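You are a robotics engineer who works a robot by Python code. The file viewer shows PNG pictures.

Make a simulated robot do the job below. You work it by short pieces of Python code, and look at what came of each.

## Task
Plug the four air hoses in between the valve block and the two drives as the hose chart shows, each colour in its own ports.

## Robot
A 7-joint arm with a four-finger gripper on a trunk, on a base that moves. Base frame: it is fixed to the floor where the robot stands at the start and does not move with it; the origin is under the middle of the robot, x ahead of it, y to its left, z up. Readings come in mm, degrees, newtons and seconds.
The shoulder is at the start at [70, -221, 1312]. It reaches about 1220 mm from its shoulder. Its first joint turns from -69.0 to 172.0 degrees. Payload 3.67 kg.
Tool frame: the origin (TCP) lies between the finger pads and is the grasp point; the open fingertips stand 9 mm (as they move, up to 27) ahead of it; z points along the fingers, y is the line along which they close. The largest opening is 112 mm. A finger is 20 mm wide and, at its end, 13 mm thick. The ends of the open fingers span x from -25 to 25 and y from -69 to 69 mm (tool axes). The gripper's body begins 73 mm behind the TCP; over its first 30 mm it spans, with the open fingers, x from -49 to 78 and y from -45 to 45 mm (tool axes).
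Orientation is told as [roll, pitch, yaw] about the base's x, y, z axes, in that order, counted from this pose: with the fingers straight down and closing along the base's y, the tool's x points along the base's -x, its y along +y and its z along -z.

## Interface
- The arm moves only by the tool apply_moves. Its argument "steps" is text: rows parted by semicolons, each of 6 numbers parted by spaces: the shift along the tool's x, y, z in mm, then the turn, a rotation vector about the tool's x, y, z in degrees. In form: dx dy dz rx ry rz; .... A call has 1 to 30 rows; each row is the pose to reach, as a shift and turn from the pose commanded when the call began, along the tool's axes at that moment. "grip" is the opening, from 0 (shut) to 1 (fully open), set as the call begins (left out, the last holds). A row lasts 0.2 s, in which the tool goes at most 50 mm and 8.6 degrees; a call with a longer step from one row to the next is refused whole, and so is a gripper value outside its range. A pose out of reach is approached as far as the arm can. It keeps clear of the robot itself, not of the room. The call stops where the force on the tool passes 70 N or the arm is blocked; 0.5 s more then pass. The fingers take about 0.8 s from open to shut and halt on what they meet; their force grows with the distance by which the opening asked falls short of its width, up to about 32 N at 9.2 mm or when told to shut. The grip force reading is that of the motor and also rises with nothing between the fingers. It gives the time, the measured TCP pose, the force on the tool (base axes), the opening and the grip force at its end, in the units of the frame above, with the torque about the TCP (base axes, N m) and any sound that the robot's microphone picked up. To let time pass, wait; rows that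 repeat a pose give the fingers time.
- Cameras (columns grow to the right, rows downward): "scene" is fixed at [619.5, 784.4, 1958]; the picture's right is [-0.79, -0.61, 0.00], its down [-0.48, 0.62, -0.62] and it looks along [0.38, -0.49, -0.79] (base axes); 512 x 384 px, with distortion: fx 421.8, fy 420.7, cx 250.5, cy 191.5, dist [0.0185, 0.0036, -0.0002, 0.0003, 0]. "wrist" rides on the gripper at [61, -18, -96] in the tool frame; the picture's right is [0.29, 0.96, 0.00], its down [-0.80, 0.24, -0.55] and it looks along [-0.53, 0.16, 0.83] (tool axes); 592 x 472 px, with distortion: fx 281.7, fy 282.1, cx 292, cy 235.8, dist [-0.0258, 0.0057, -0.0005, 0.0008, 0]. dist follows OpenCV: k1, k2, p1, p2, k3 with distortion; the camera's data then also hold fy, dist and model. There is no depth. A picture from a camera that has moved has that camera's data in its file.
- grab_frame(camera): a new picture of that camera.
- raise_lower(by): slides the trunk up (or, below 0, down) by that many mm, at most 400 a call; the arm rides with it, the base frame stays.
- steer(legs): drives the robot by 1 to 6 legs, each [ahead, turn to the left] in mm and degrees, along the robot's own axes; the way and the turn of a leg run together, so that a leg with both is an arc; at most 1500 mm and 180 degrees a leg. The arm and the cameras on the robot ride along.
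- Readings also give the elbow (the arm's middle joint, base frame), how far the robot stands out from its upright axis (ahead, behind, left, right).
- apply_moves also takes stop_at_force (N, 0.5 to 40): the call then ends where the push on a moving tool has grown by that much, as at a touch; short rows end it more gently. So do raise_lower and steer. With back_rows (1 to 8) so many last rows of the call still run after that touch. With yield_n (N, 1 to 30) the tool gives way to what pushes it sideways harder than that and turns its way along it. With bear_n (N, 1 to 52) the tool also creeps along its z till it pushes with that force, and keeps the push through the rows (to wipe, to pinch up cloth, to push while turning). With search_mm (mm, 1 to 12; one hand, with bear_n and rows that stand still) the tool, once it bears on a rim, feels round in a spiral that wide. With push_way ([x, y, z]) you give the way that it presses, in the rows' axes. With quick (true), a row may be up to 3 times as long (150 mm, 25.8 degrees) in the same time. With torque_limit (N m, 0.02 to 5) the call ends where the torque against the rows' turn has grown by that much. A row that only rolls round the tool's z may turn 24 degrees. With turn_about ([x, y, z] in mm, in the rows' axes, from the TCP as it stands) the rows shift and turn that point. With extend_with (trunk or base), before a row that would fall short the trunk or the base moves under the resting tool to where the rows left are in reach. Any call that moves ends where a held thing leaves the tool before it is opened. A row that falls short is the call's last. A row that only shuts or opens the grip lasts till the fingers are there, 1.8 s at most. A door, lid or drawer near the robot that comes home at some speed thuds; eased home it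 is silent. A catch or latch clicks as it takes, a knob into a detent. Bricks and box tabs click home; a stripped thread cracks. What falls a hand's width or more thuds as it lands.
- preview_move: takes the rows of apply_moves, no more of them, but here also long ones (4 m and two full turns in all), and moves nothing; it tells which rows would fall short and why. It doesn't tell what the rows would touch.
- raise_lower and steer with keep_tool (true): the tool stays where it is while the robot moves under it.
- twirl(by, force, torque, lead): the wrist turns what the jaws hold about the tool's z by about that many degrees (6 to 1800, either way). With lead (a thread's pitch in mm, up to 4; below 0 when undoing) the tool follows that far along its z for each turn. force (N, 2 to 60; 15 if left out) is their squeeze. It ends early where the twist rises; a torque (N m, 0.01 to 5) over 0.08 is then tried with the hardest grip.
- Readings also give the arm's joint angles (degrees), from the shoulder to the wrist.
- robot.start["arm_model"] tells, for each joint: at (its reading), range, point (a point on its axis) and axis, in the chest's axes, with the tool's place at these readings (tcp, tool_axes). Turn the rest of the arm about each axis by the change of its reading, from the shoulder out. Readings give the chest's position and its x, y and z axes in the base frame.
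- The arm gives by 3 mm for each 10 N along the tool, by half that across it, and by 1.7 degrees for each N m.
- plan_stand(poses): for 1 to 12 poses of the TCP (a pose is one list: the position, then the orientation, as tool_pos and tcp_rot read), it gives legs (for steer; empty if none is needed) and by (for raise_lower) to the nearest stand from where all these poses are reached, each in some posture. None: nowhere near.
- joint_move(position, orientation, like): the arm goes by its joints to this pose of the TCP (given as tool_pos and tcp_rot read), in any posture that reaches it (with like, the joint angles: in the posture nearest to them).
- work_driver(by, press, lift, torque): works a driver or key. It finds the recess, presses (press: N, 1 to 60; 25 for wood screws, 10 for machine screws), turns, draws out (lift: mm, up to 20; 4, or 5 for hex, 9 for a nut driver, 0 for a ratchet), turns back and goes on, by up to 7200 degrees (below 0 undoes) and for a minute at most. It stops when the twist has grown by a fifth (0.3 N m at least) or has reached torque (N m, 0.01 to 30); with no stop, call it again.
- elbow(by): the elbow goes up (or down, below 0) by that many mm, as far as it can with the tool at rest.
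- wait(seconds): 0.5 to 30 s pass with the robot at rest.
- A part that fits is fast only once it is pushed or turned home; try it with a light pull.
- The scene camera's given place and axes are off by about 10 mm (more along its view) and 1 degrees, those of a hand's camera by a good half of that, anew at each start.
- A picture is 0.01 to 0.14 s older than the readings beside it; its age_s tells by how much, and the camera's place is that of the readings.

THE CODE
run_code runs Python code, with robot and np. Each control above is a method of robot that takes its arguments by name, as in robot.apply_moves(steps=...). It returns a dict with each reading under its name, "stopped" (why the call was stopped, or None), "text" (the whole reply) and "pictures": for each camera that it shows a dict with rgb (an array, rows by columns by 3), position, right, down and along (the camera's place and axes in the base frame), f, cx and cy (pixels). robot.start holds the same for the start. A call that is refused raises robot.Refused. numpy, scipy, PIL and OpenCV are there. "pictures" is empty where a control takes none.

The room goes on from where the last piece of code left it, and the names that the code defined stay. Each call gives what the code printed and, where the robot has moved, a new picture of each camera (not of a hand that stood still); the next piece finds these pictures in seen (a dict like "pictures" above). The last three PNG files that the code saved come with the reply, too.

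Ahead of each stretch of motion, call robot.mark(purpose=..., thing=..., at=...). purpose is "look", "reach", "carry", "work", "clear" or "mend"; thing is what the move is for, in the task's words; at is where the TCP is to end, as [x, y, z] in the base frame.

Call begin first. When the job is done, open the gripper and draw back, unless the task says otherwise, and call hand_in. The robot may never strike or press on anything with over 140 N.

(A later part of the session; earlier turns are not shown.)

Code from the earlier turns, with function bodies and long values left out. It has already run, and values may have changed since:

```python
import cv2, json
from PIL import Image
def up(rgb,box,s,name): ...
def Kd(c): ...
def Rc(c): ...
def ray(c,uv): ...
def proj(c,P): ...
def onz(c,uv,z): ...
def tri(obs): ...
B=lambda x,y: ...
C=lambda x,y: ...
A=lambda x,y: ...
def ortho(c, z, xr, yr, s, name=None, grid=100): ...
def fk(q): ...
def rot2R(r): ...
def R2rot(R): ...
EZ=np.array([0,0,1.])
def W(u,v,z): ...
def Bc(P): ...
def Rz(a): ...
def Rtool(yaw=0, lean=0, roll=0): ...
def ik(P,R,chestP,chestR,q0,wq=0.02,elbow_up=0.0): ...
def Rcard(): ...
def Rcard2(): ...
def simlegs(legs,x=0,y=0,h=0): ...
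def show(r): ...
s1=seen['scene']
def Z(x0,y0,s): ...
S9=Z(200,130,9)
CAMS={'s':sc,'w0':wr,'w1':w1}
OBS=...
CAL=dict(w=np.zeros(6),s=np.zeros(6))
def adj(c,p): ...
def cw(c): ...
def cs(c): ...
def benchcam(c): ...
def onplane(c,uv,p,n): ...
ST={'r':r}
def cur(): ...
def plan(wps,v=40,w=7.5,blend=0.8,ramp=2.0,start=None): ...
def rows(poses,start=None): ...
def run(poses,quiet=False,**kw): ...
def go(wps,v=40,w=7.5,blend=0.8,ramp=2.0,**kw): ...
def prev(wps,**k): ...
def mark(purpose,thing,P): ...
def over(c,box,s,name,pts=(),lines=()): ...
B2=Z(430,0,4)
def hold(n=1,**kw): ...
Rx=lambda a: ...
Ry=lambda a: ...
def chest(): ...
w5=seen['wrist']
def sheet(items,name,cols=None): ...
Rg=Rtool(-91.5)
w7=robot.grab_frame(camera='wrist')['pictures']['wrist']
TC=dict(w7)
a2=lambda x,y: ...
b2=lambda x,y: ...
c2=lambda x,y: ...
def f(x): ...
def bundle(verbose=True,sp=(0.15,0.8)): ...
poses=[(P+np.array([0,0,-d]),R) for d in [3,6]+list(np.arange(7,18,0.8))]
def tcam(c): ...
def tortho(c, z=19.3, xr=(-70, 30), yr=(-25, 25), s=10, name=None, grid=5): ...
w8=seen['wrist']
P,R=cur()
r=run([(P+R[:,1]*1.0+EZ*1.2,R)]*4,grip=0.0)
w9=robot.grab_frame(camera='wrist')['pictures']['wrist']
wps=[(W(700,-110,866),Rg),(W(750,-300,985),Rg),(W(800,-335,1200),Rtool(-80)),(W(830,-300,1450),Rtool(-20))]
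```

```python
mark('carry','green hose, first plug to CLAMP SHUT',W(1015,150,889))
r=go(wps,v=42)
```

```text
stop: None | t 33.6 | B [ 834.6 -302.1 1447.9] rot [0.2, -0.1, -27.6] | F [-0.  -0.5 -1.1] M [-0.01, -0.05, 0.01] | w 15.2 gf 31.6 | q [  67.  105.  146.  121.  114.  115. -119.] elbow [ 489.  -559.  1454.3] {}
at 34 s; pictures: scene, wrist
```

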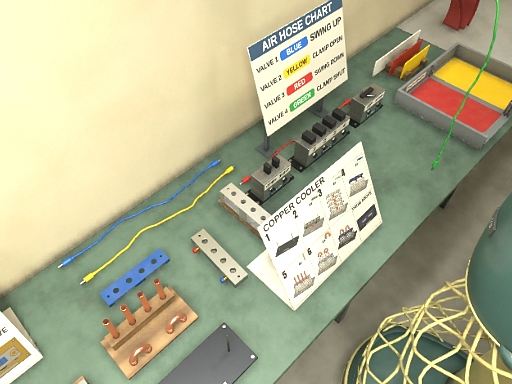

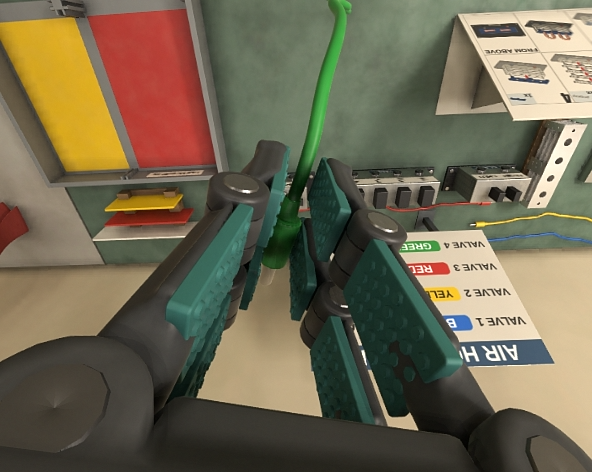

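```python
wA=seen['wrist']; sA=seen['scene']; CAMS['wA']=wA
tortho(wA,z=20.3,name='a.png')
sheet([(sA,(400,0,512,190),6),(wA,(300,0,380,100),6)],'b.png')
print(Bc(tri([(cs(sA),(436,162)),(cw(wA),(343,6))])[0]),tri([(cs(sA),(436,162)),(cw(wA),(343,6))])[1])
up(wA['rgb'],(330,90,592,270),5,'c.png')
```

```text
[ 719.6 -208.1  926.1] [1.8, 1.8]
at 34 s; pictures: a.png, b.png, c.png
```

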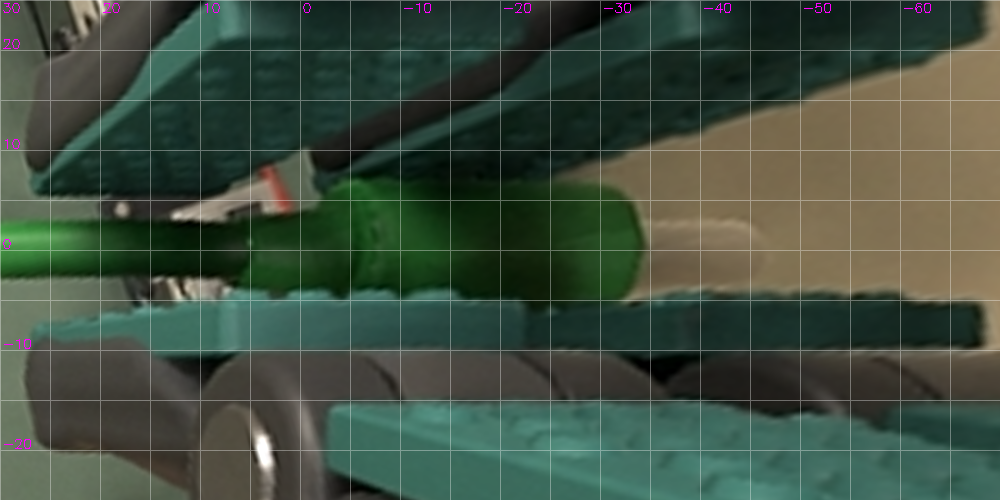

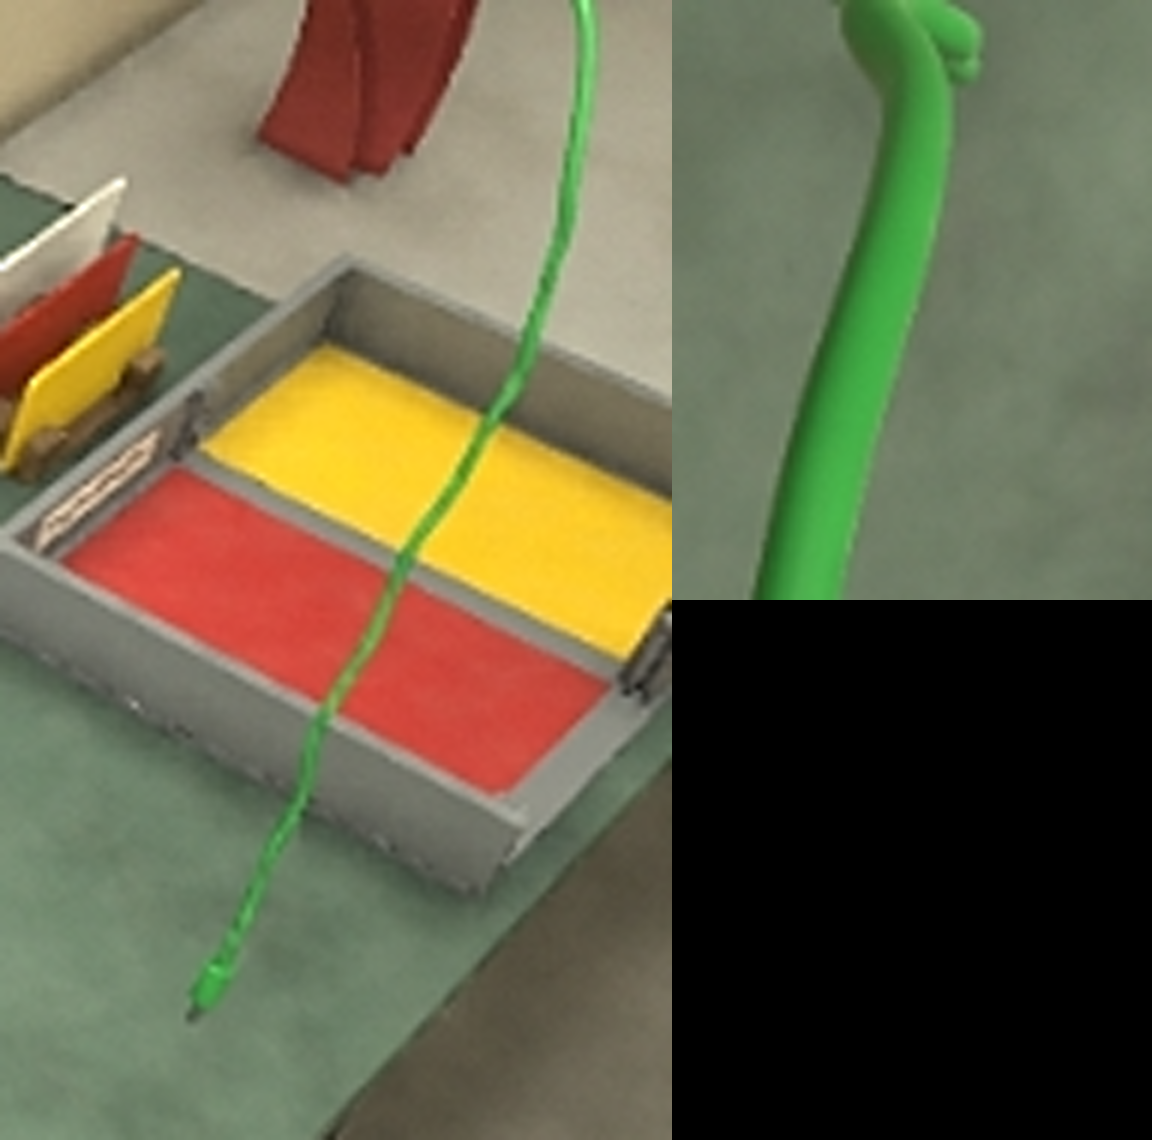

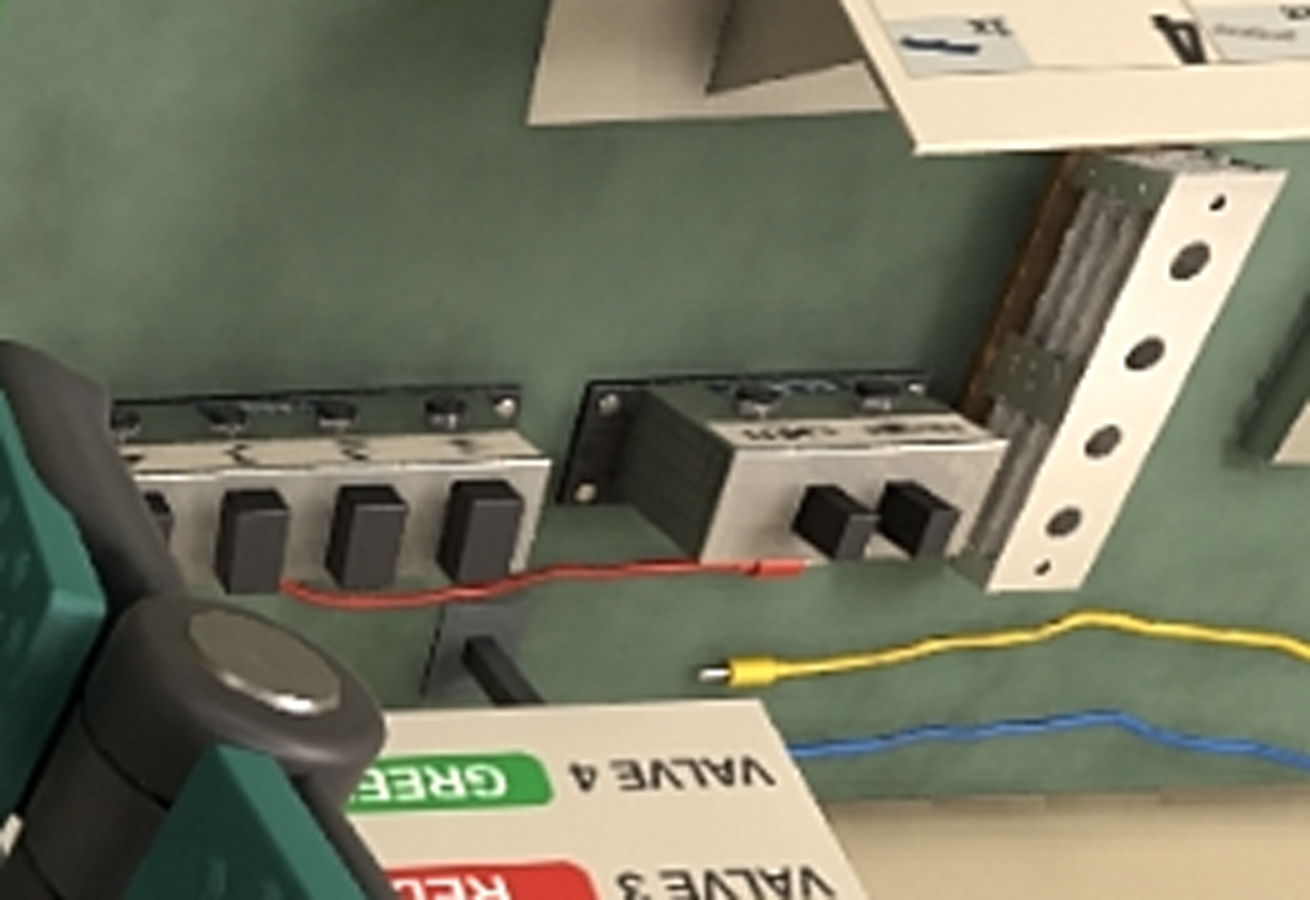

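```python
up(w5['rgb'],(440,200,592,420),6,'a.png')
for i in range(3):
    a=robot.grab_frame(camera='scene'); b=robot.grab_frame(camera='wrist'); 
sheet([(a['pictures']['scene'],(400,100,512,190),6),(b['pictures']['wrist'],(300,0,380,100),6)],'b.png')
print(a.get('time'),a['text'])
```

```text
None taken
at 37 s; pictures: a.png, b.png
```

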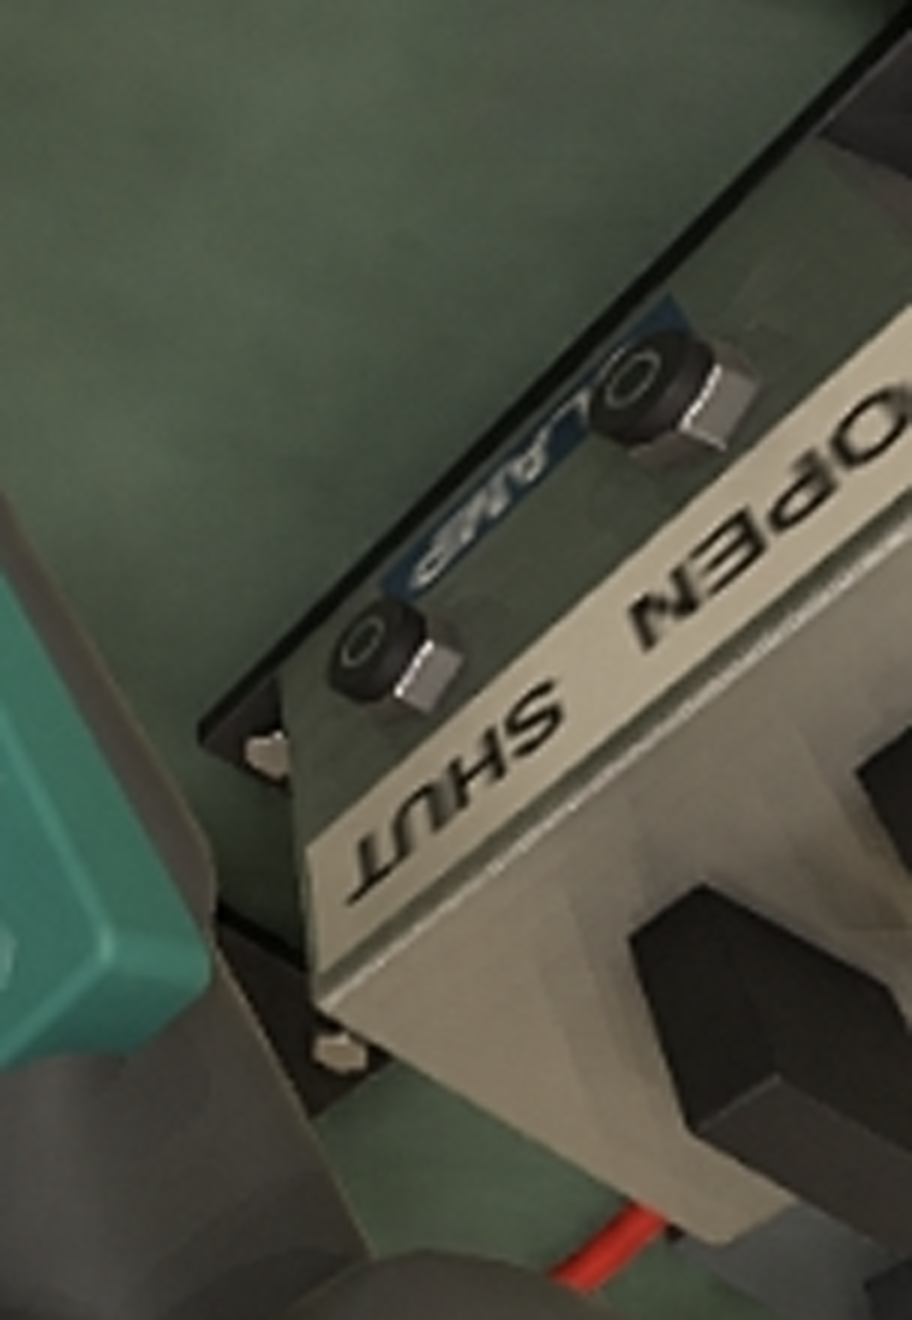

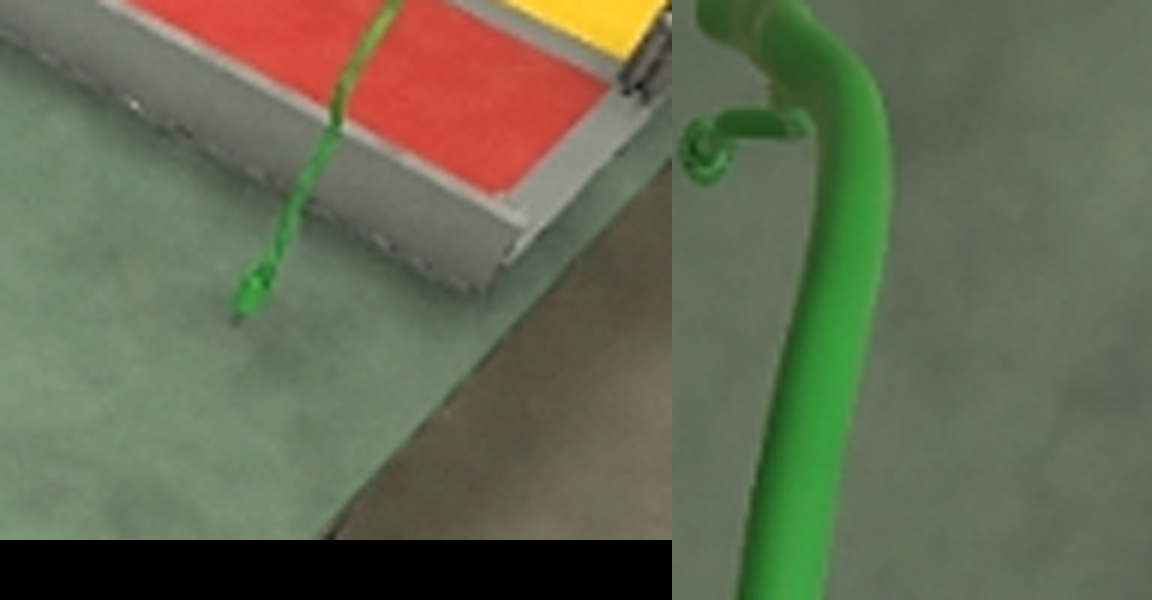

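```python
print(Bc(tri([(cs(sA),(442,149.5)),(cw(wA),(305.8,25.8))])[0]),Bc(tri([(cs(sA),(435,164)),(cw(wA),(348.8,11.3))])[0]))
CA=Z(330,90,5); A5=Z(440,200,6)
OBS['SHUT']=[('w5',A5(363,641)),('wA',CA(757,393))]
OBS['OPEN']=[('w5',A5(632,377)),('wA',CA(877,386))]
OBS['V1'].append(('wA',CA(445,405))); OBS['V3'].append(('wA',CA(226,410)))
OBS['V2']=[('w0',C(1067,560)),('wA',CA(335,408))]
OBS['cl_bFR'].append(('wA',CA(608,402))); OBS['va_bFL']=[('w2',B2(247,671)),('wA',CA(505,406))]
OBS['cl_tFR']+= [('wA',CA(733,447)),('w5',A5(317,1003))]
OBS['cl_tFL']=[('wA',CA(1006,441)),('s',S9(578,495))]
OBS['cl_tBR']=[('wA',CA(700,561)),('w5',A5(715,1245)),('s',S9(705,225))]
OBS['va_tFL'].append(('wA',CA(550,461)))
OBS['cl_bBR']=[('w2',B2(605,553)),('wA',CA(584,493)),('w5',A5(340,1052))]
OBS['yR_tip'].append(('wA',CA(699,675)))
OBS['fin_tBL']=[('wA',CA(1080,588)),('s',S9(178,552))]
OBS['fin_tBR']=[('wA',CA(988,590)),('s',S9(280,475))]
OBS['fin_tFL']=[('wA',CA(1286,171)),('s',S9(600,905))]
OBS['chart_BL'].append(('wA',CA(759,701)))
OBS['chart_TL']=[('wA',(554,364)),('s',A(744,145))]
PTS=bundle()
print('card RR, TR',Bc(onz(cw(wA),CA(528,126),822)),Bc(onz(cw(wA),CA(916,153),1083)))
```

```text
[ 739.2 -273.3  922.9] [ 722.5 -198.7  924.3]
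sw_bFR [1058.1 -422.6  831.1] 0.25
sw_bFL [1059.5 -262.5  832. ] 0.1
va_bFR [1059.9 -208.1  831.9] 0.05
va_bBR [1110.3 -208.6  832.2] 0.3
sw_tFR [1050.3 -406.   918.4] 0.6
sw_tFL [1050.5 -278.5  920.1] 1.0
sw_tBL [1110.8 -279.1  914.3] 0.8
va_tFR [1052.3 -190.7  919.8] 0.3
va_tBR [1106.8 -193.   922.5] 0.25
va_tFL [1053.9   34.5  922.2] 0.5
sw_lR [1048.1 -403.8  886.4] 0.1
sw_lL [1050.  -281.6  885. ] 0.1
va_lR [1050.  -189.4  887.6] 0.05
DOWN [1039.5 -373.3  870.6] 0.2
UP [1041.4 -313.1  869.6] 0.25
V4 [1042.7 -159.6  870.3] 0.0
V3 [1044.1 -105.8  870.9] 0.45
card_RR [ 981.6 -166.9  823.8] 0.15
card_FR [ 789.9 -166.8  823.6] 0.6
card_TR [ 941.3 -168.6 1086. ] 0.55
card_FL [791.  253.  829.9] 0.55
gR_tip [689.1 -85.9 828.3] 0.35
yR_tip [1238.2  207.4  831.2] 0.55
cl_bFR [1063.   104.5  834.7] 0.35
chart_BR [1146.6 -288.4  982.3] 0.2
chart_BL [1154.2  129.4  983.5] 0.3
va_bFL [1062.5   50.1  836.2] 0.15
va_tBL [1111.5   34.1  920.4] 0.4
cl_tFR [1056.   121.5  917.5] 1.95
V1 [1044.6    0.9  872.7] 0.55
g_relief [692.2 -34.4 828.8] 0.15
SHUT [1045.8  157.9  869.5] 0.75
OPEN [1046.1  218.   868.9] 0.45
V2 [1044.1  -52.   871.8] 0.1
cl_tFL [1056.3  249.8  921.2] 0.05
cl_tBR [1114.1  123.7  920. ] 0.45
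cl_bBR [1098.8  101.5  879.3] 19.7
fin_tBL [1155.9  351.3  890.9] 0.05
fin_tBR [1154.6  301.9  891.4] 0.15
fin_tFL [946.8 351.8 889.4] 0.2
chart_TL [1246.2  128.6 1267.3] 0.55
cal [0.08, -0.02, 0.07, 0.96, -0.61, 7.53] [1.23, 0.02, -0.36, 5.09, -8.64, -10.22] [25.9 26.6  0.4]
card RR, TR [925.5  36.8 822. ] [ 883.8   37.1 1083. ]
at 37 s; pictures: none, as the robot has not moved
```

```python
OBS['cl_bBR']=[('w2',B2(605,553)),('wA',CA(584,493))]
OBS['cl_tFR']=[('w2',B2(500,374)),('s',S9(822,300)),('wA',CA(733,447))]
PTS=bundle(False)
P1=np.array([893.8,-374.3,1225.3]); R1=rot2R([-0.1,0,9.2]); C8=Z(360,0,8)
for nm,uv,yy in (('box far',(808,120),-18),('box low',(755,170),-18),('box top',(765,60),-18),('cable',(780,50),-18),('side box',(365,160),0),('side box',(400,65),0)):
    X=onplane(cs(s1),C8(*uv),P1+R1[:,1]*yy,R1[:,1]); print(nm,R1.T@(X-P1))
R0=Rtool(-0.55)
wps=[(W(905,-300,1380),R0),(W(940,-235,1240),R0),(W(980,-100,1010),R0),(W(988,10,925),R0),(W(988,158,893),R0)]
prev(wps,v=36)
```

```text
cal [0.03, -0.01, 0.06, 0.99, -0.49, 7.53] [1.27, 0.04, -0.34, 5.57, -9.1, -10.59] [25.9 26.6  0.4]
box far [  84.4  -18.  -119.4]
box low [ 74.9 -18.  -98.8]
box top [  64.3  -18.  -135.3]
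cable [  67.5  -18.  -139.6]
side box [-47.9  -0.  -79. ]
side box [ -46.4   -0.  -114.6]
25 rows: every row is in reach
at 39 s; pictures: scene, wrist
```

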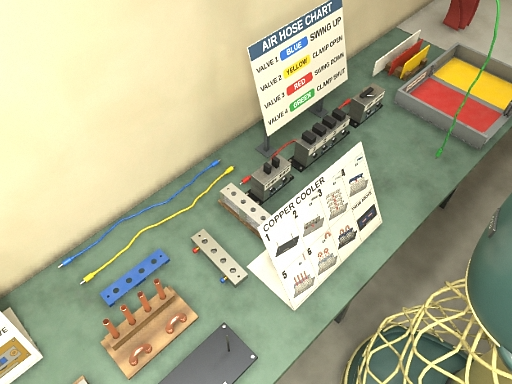

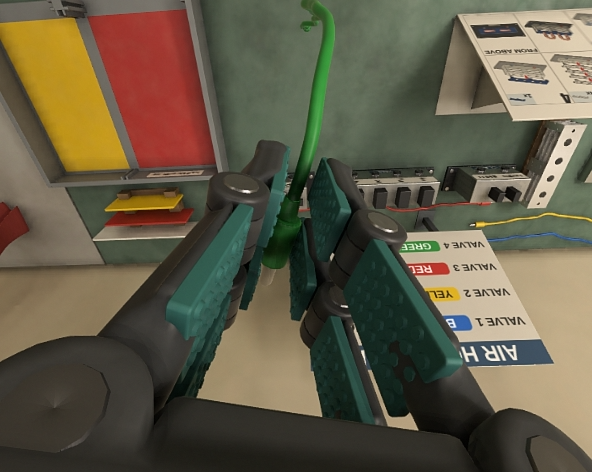

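```python
mark('carry','green hose, first plug to CLAMP SHUT',W(1017,158,890))
r=go([(W(905,-300,1380),R0),(W(940,-235,1240),R0),(W(980,-105,1010),R0),(W(988,-10,930),R0)],v=36)
```

```text
stop: None | t 43.8 | B [980.6  -8.8 931.2] rot [-0.1, 0.1, -8.3] | F [ 0.6  0.1 -0.2] M [0.0, 0.01, -0.01] | w 14.9 gf 31.9 | q [  52.   66.  108.  115.   69.   82. -114.] elbow [ 755.8 -426.3 1235.3] {}
at 44 s; pictures: scene, wrist
```

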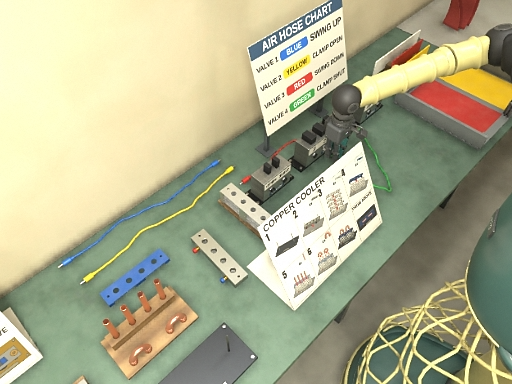

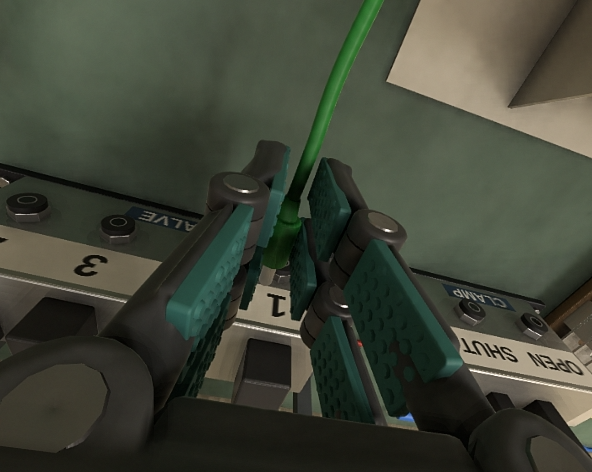

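```python
wB=seen['wrist']; sB=seen['scene']; CAMS['wB']=wB
up(sB['rgb'],(300,70,440,230),7,'a.png')
sheet([(wB,(0,170,160,260),6)],'b.png'); sheet([(wB,(430,270,580,360),7)],'c.png')
def segdist(a,b,c,d):
    s=np.linspace(0,1,60)[:,None]; X=a+s*(b-a); Y=c+s*(d-c)
    return np.sqrt(((X[:,None]-Y[None])**2).sum(2)).min()
cP,cR=chest(); q=np.array(ST['r']['joint angles'])
for tgt in (W(988,158,893),W(1017,158,890),W(988,218,893)):
    q2,e,pp=ik(tgt,R0,cP,cR,q); print(q2.round(),Bc(pp[3]).round(),segdist(pp[3],pp[5],W(884,37,1083),W(884,457,1083)))
print(Bc(onz(cs(sB),(390,188),824)),Bc(onz(cs(sB),(375,187),827)))
```

```text
[  54.   47.  105.  108.   64.   86. -104.] [ 833. -295. 1164.] 75.49138169206974
[  55.   46.  105.  104.   65.   85. -107.] [ 840. -286. 1166.] 91.38320016059659
[  56.   41.  104.  104.   63.   88. -102.] [ 854. -243. 1150.] 68.08425083052896
[790.7 -97.8 824. ] [828.5 -63.1 827. ]
at 44 s; pictures: a.png, b.png, c.png
```

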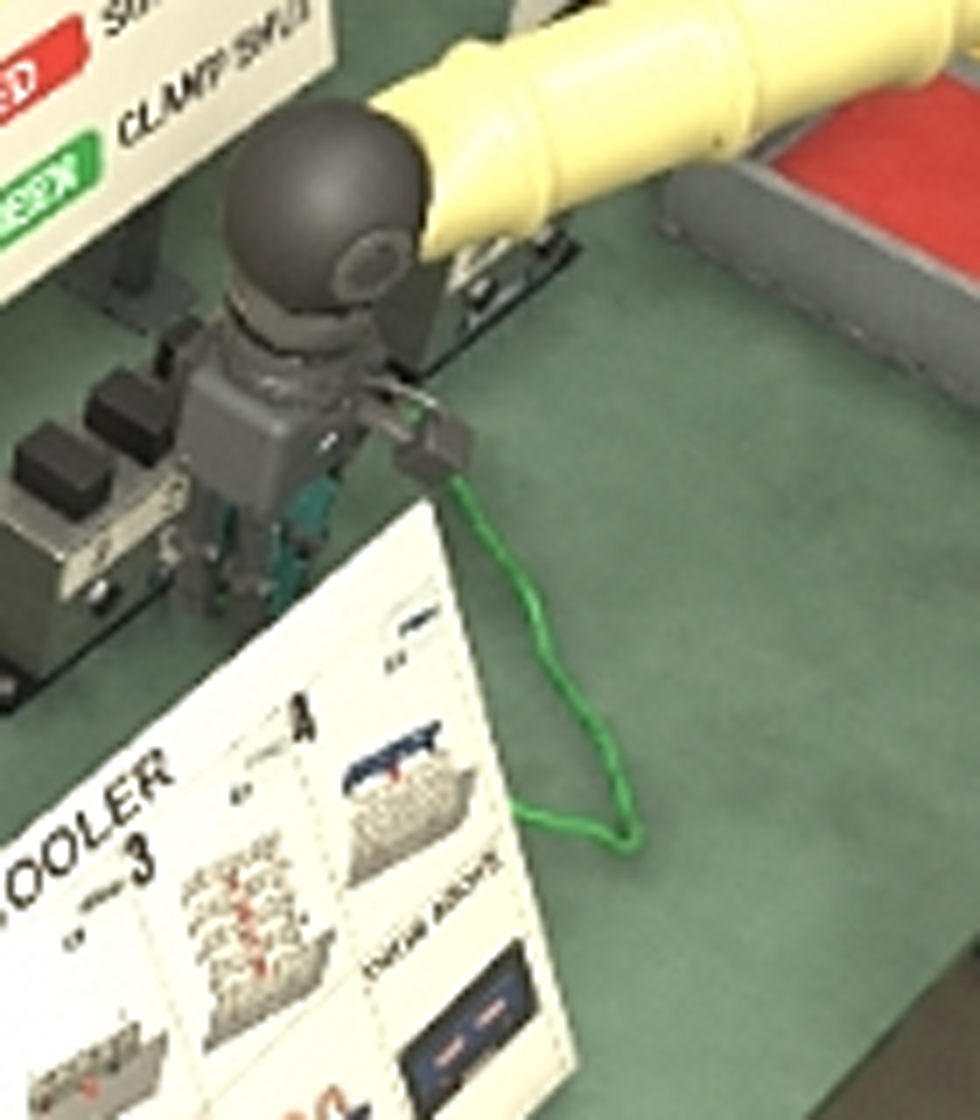

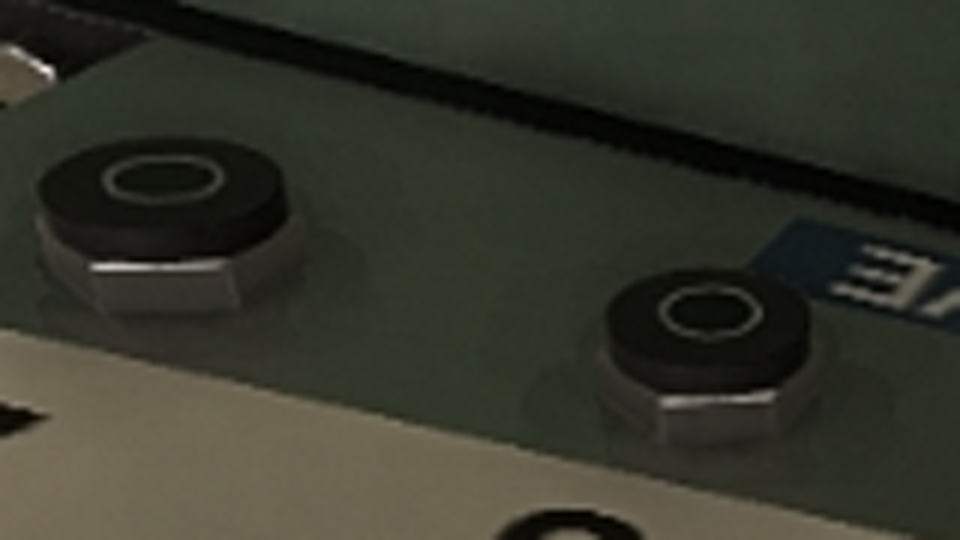

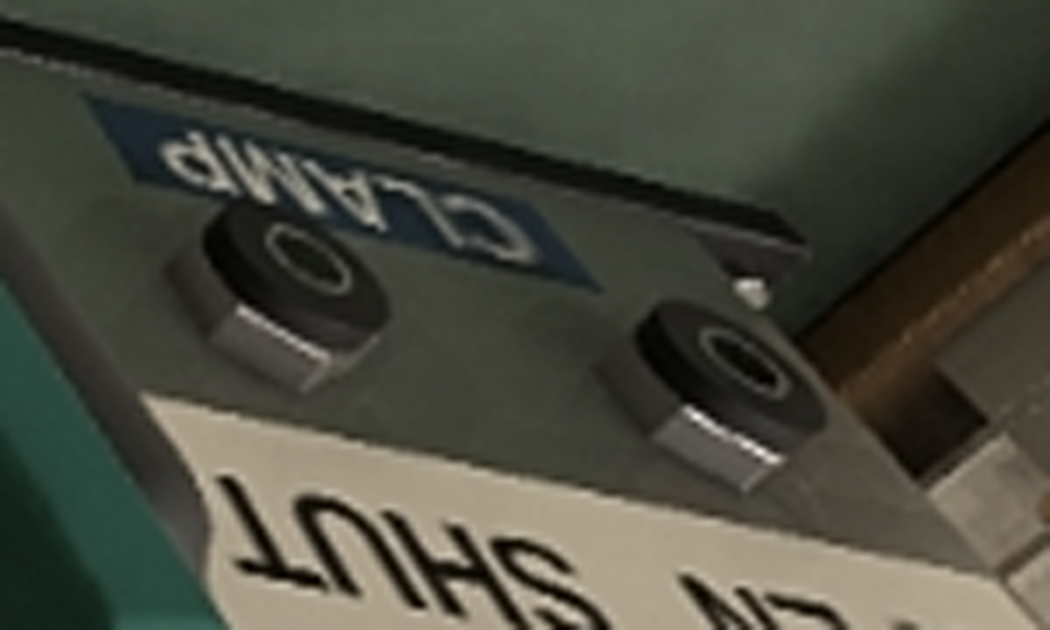

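```python
BB=Z(0,170,6); CB=Z(430,270,7)
OBS['V4']+=[('wB',BB(163,179))]; OBS['V3']+=[('wB',BB(711,311))]
OBS['SHUT']+=[('wB',CB(307,261))]; OBS['OPEN']+=[('wB',CB(745,361))]
PTS=bundle(False)
for k in ('OPEN','SHUT','V1','V2','V3','V4','UP','DOWN'): print(k,Bc(PTS[k]))
r=robot.elbow(by=90); ST['r']=r; show(r)
S_=Bc(PTS['SHUT'])
r=go([(W(988,80,912),R0),(W(S_[0]-44-10,S_[1],S_[2]+20.3),R0)],v=25)
wC=robot.grab_frame(camera='wrist')['pictures']['wrist']; CAMS['wC']=wC
up(wC['rgb'],(230,200,330,330),9,'a.png')
```

```text
cal [-0.04, 0.03, 0.09, 1.08, -0.35, 7.63] [1.35, 0.04, -0.31, 5.53, -9.96, -11.19] [25.9 26.6  0.4]
OPEN [1044.7  217.6  869.6]
SHUT [1044.6  157.5  869.5]
V1 [1044.4    1.5  870.3]
V2 [1043.9  -51.5  868.9]
V3 [1043.5 -105.4  867.4]
V4 [1042.5 -159.4  867.9]
UP [1041.2 -313.4  867.4]
DOWN [1039.1 -373.7  868.6]
stop: None | t 46.9 | B [980.6  -9.3 931. ] rot [-0.1, 0.2, -8.3] | F [ 0.2 -0.6  0.1] M [-0.03, 0.0, 0.0] | w 14.9 gf 32.3 | q [  81.   66.   74.  115.   75.   70. -110.] elbow [ 792.1 -416.9 1327.2] {}
stop: None | t 49.2 | B [991.5 156.7 889.5] rot [0.0, -0.2, -8.2] | F [-0.3 -0.   0. ] M [-0.02, -0.02, -0.03] | w 14.9 gf 31.5 | q [ 77.  47.  75. 107.  74.  70. -98.] elbow [ 887.4 -277.  1288.1] {}
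at 49 s; pictures: scene, wrist, a.png
```

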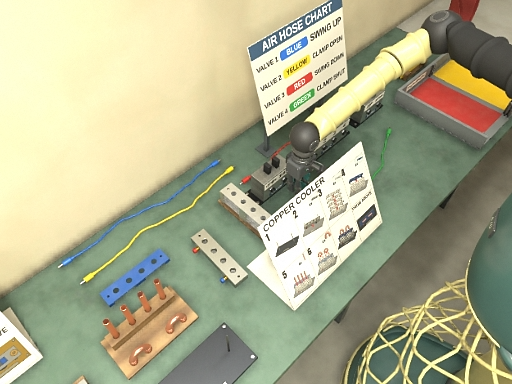

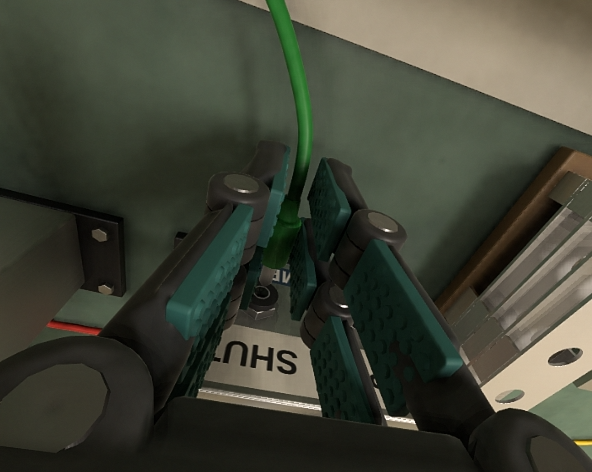

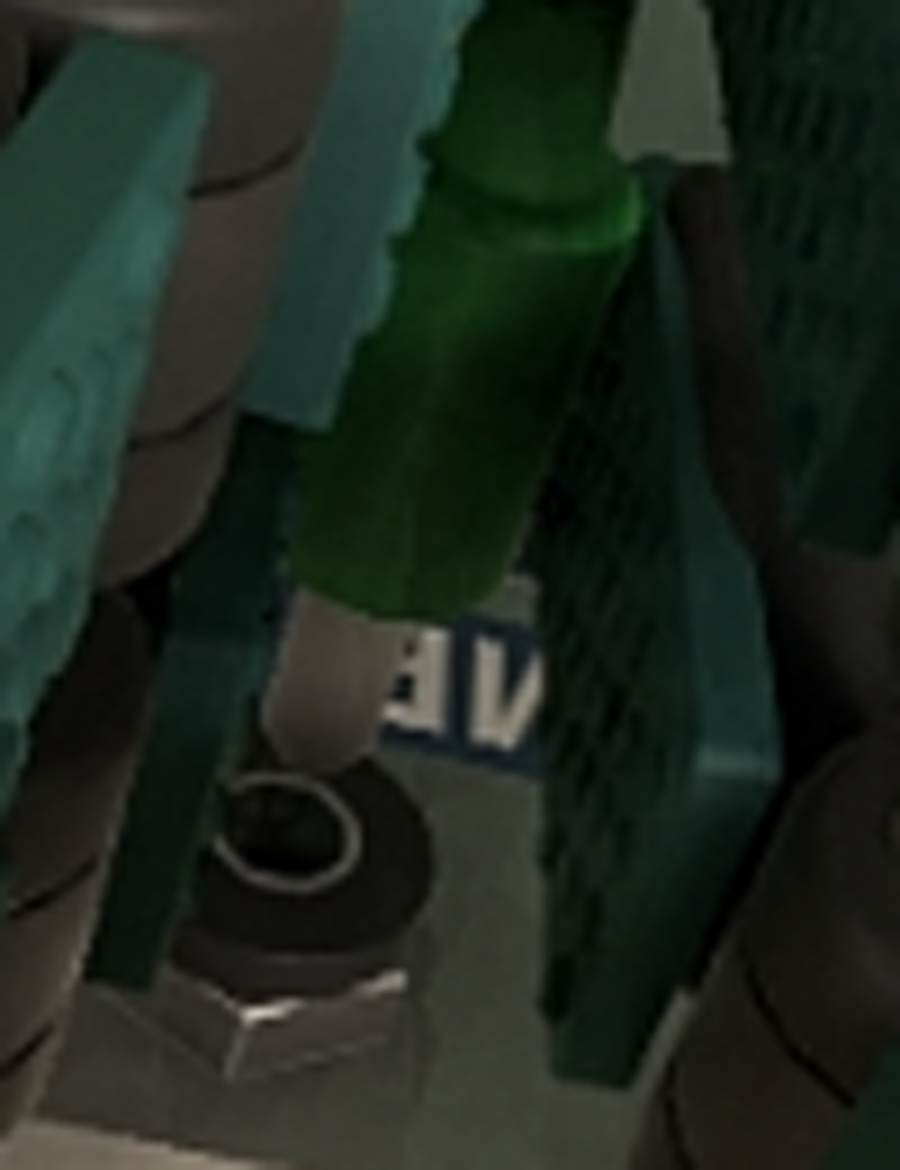

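```python
def portcheck(c,uv,name):
    P,R=cur()
    t=tcam(c); o,v=ray(t,uv)
    up_=Bc(PTS[name]); X=R.T@(PTS[name]-P)
    Y=o+v*(X[0]-o[0])/v[0]
    print('model in tool',X,' ray at that x',Y,' slope dy/dx,dz/dx',(v/v[0])[1:].round(2).tolist())
    return Y
uvS=Z(230,200,9)(288,832)
portcheck(wC,uvS,'SHUT')
OBS['SHUT']+=[('wC',uvS)]
PTS=bundle(False); print(Bc(PTS['SHUT']))
portcheck(wC,uvS,'SHUT')
tortho(wC,z=20.3,xr=(-80,20),name='a.png');
```

```text
model in tool [-52.9   1.3  20.1]  ray at that x [-52.9   0.   21.3]  slope dy/dx,dz/dx [-0.14, -1.01]
cal [-0.05, 0.07, 0.09, 1.18, -0.32, 7.68] [1.34, 0.01, -0.31, 5.25, -9.67, -10.54] [25.9 26.6  0.4]
[1044.3  156.7  869.4]
model in tool [-52.7   0.5  20.3]  ray at that x [-52.7   0.   21.1]  slope dy/dx,dz/dx [-0.14, -1.01]
at 49 s; pictures: a.png
```

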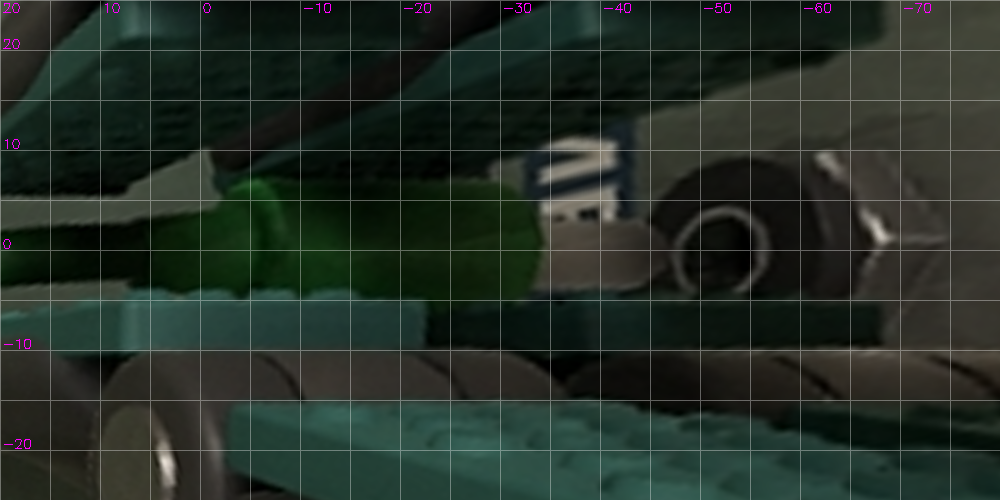

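```python
P,R=cur(); PI=P.copy()
fw=-R0[:,0]
mark('work','green hose, first plug into CLAMP SHUT',P+fw*24.5)
off=R[:,1]*0.3+R[:,2]*0.4
poses=[(P+off+fw*d,R) for d in [2.5,5]+list(np.arange(6.5,29,1.5))]
r=run(poses,stop_at_force=9); print('travel',(cur()[0]-PI)@fw)
print({k:v for k,v in r.items() if k not in('pictures','text')})
wD=robot.grab_frame(camera='wrist')['pictures']['wrist']
tortho(wD,z=20.3,xr=(-80,20),name='a.png');
```

```text
stop: stopped in row 6: the force on the tool changed by as much as was asked; the commanded pose now lies on the row's line, as far along as the tool got | t 51.0 | B [996.8 157.6 888.6] rot [0.1, 0.5, -8.0] | F [-0.8 -0.3 -1.3] M [0.01, 0.03, -0.01] | w 14.9 gf 31.4 | q [  78.   46.   75.  106.   75.   70. -100.] elbow [ 885.5 -273.5 1287. ] {}
time: 51.0
tool_pos: [1008.9, 22.6, 888.6]
tcp_rot: [0.1, 0.5, -8.0]
ft_force: [-0.8, -0.2, -1.3]
moment: [0.01, 0.03, -0.01]
width: 14.9
grip_force: 31.4
joint angles: [77.6, 46.5, 74.8, 105.7, 74.9, 69.5, -99.8]
elbow: [840.9, -389.7, 1287.0]
joints allow a turn about the tool's z of: [280.0, -70.0]
trunk travel left (down, up): [-827.0, 13.0]
robot x, y, heading: [316.8, 104.3, 9.3]
stands out: [736.0, 280.0, 300.0, 664.0]
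chest position: [314.7, 104.2, 1379.1]
chest axes: [[0.9871, 0.1598, 0.0001], [-0.1598, 0.9871, 0.0004], [0.0, -0.0004, 1.0]]
stopped in row 6: the force on the tool changed by as much as was asked; the commanded pose now lies on the row's line, as far along as the tool got
travel 5.216453825745971
{'stopped': "stopped in row 6: the force on the tool changed by as much as was asked; the commanded pose now lies on the row's line, as far along as the tool got", 'time': 51.0, 'tool_pos': [1008.9, 22.6, 888.6], 'tcp_rot': [0.1, 0.5, -8.0], 'ft_force': [-0.8, -0.2, -1.3], 'moment': [0.01, 0.03, -0.01], 'width': 14.9, 'grip_force': 31.4, 'joint angles': [77.6, 46.5, 74.8, 105.7, 74.9, 69.5, -99.8], 'elbow': [840.9, -389.7, 1287.0], "joints allow a turn about the tool's z of": [280.0, -70.0], 'trunk travel left (down, up)': [-827.0, 13.0], 'robot x, y, heading': [316.8, 104.3, 9.3], 'stands out': [736.0, 280.0, 300.0, 664.0], 'chest position': [314.7, 104.2, 1379.1], 'chest axes': [[0.9871, 0.1598, 0.0001], [-0.1598, 0.9871, 0.0004], [0.0, -0.0004, 1.0]], 'stopped in row 6': "the force on the tool changed by as much as was asked; the commanded pose now lies on the row's line, as far along as the tool got"}
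at 51 s; pictures: scene, wrist, a.png
```

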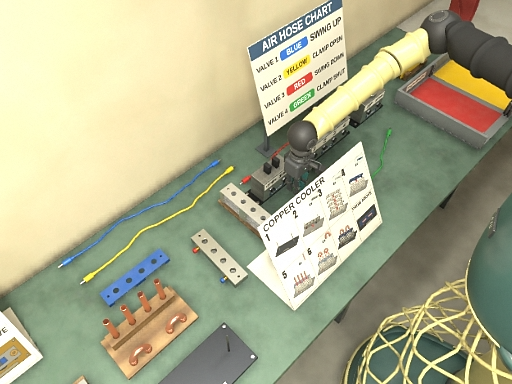

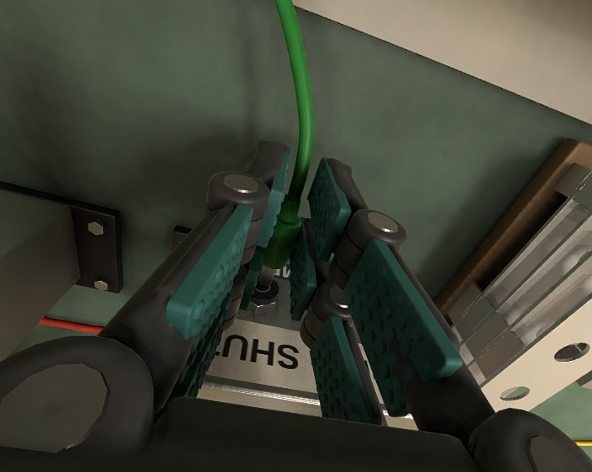

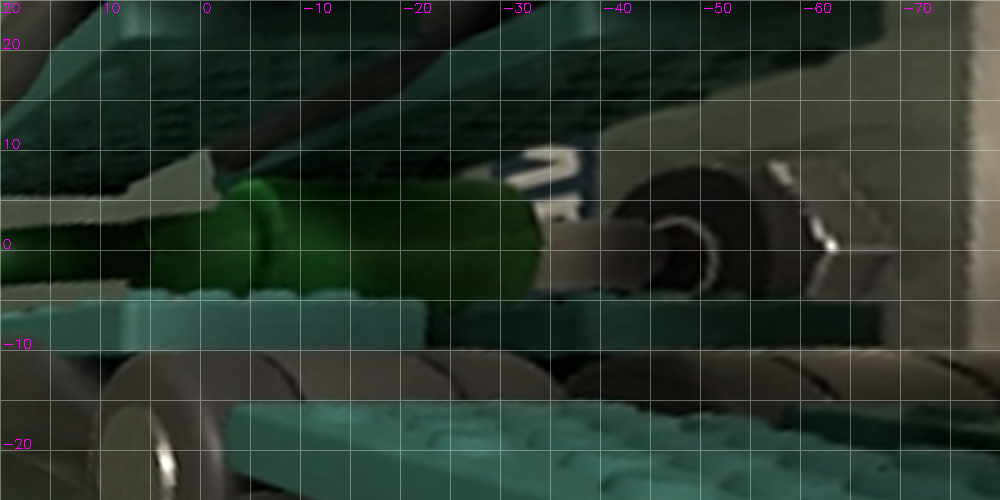

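```python
Pb=cur()[0]
r=robot.apply_moves(steps='; '.join(['0 0 0 0 0 0']*4),bear_n=18,search_mm=3,push_way=[-1,0,0]); ST['r']=r; show(r); print(r['text'])
print('moved in tool',R0.T@(cur()[0]-Pb),'from start',R0.T@(cur()[0]-PI))
wE=robot.grab_frame(camera='wrist')['pictures']['wrist']
tortho(wE,z=20.3,xr=(-80,20),name='a.png');
```

```text
stop: stopped in row 4: it sank and bears again, or is held from two sides; the commanded pose is now the measured one | t 56.8 | B [1014.2  156.4  891.9] rot [-0.4, 1.8, -8.3] | F [-4.1 -2.3  3.1] M [-0.04, -0.07, -0.05] | w 14.9 gf 32.0 | q [  78.   46.   74.  103.   78.   70. -102.] elbow [ 894.3 -269.3 1291.8] {'heard': 'snap'}
time: 56.8
tool_pos: [1026.0, 19.1, 891.9]
tcp_rot: [-0.4, 1.8, -8.3]
ft_force: [-4.4, -1.7, 3.1]
mean force: [-8.48, 0.89, 1.37]
moment: [-0.04, -0.07, -0.05]
width: 14.9
grip_force: 32.0
joint angles: [78.5, 45.7, 74.5, 102.9, 78.0, 69.8, -102.2]
elbow: [850.2, -386.7, 1291.8]
joints allow a turn about the tool's z of: [280.0, -70.0]
the tool went since the first touch: [16.1, -3.2, 3.2]
trunk travel left (down, up): [-827.0, 13.0]
robot x, y, heading: [316.9, 104.3, 9.3]
stands out: [758.0, 280.0, 300.0, 660.0]
chest position: [314.3, 104.1, 1379.2]
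chest axes: [[0.9872, 0.1597, 0.0004], [-0.1597, 0.9872, 0.0004], [-0.0003, -0.0004, 1.0]]
heard: snap
stopped in row 4: it sank and bears again, or is held from two sides; the commanded pose is now the measured one
moved in tool [-17.4  -1.   -3.3] from start [-22.6  -0.1  -2.4]
at 57 s; pictures: scene, wrist, a.png
```

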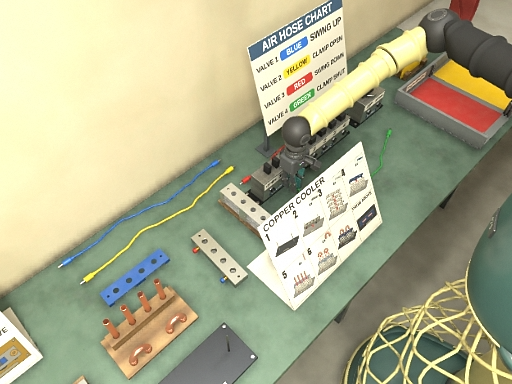

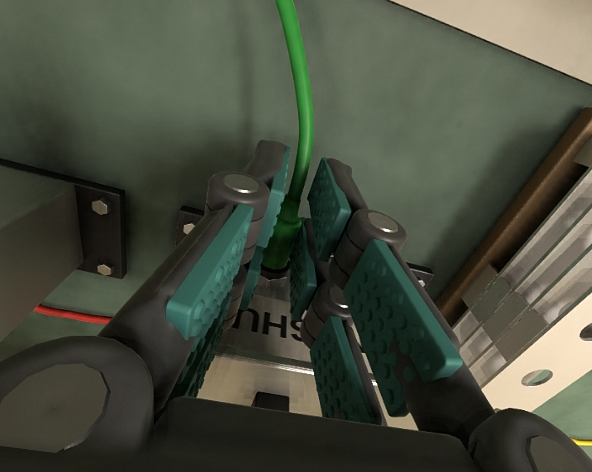

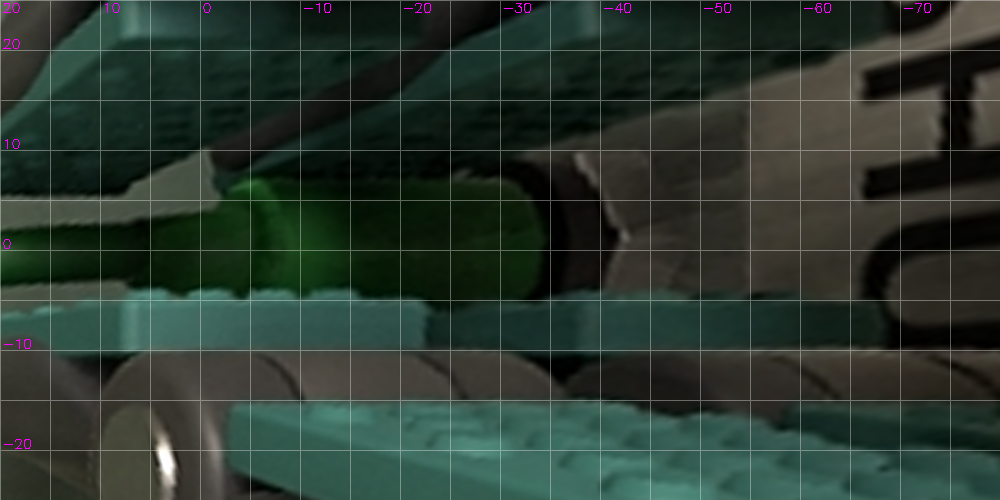

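```python
Pin,Rin=cur()
poses=[(Pin-fw*d,Rin) for d in (0.7,1.4,2.0,2.0,2.0)]
r=run(poses); print(r.get('mean force'),'moved',(cur()[0]-Pin)@fw)
wF=robot.grab_frame(camera='wrist')['pictures']['wrist']
tortho(wF,z=20.3,xr=(-80,20),name='a.png')
sF=robot.grab_frame(camera='scene')['pictures']['scene']
ortho(benchcam(cs(sF)),826,(700,1100),(-480,50),2.5,'b.png',grid=50);
```

```text
stop: None | t 57.9 | B [1014.1  156.4  891.9] rot [-0.4, 1.7, -8.4] | F [ 4.4 -0.5 -0.2] M [-0.02, -0.17, 0.0] | w 14.9 gf 31.7 | q [  79.   46.   74.  103.   78.   70. -102.] elbow [ 890.5 -267.4 1293.9] {}
[3.82, -1.29, 0.85] moved -0.09896513868187701
at 58 s; pictures: scene, wrist, a.png, b.png
```

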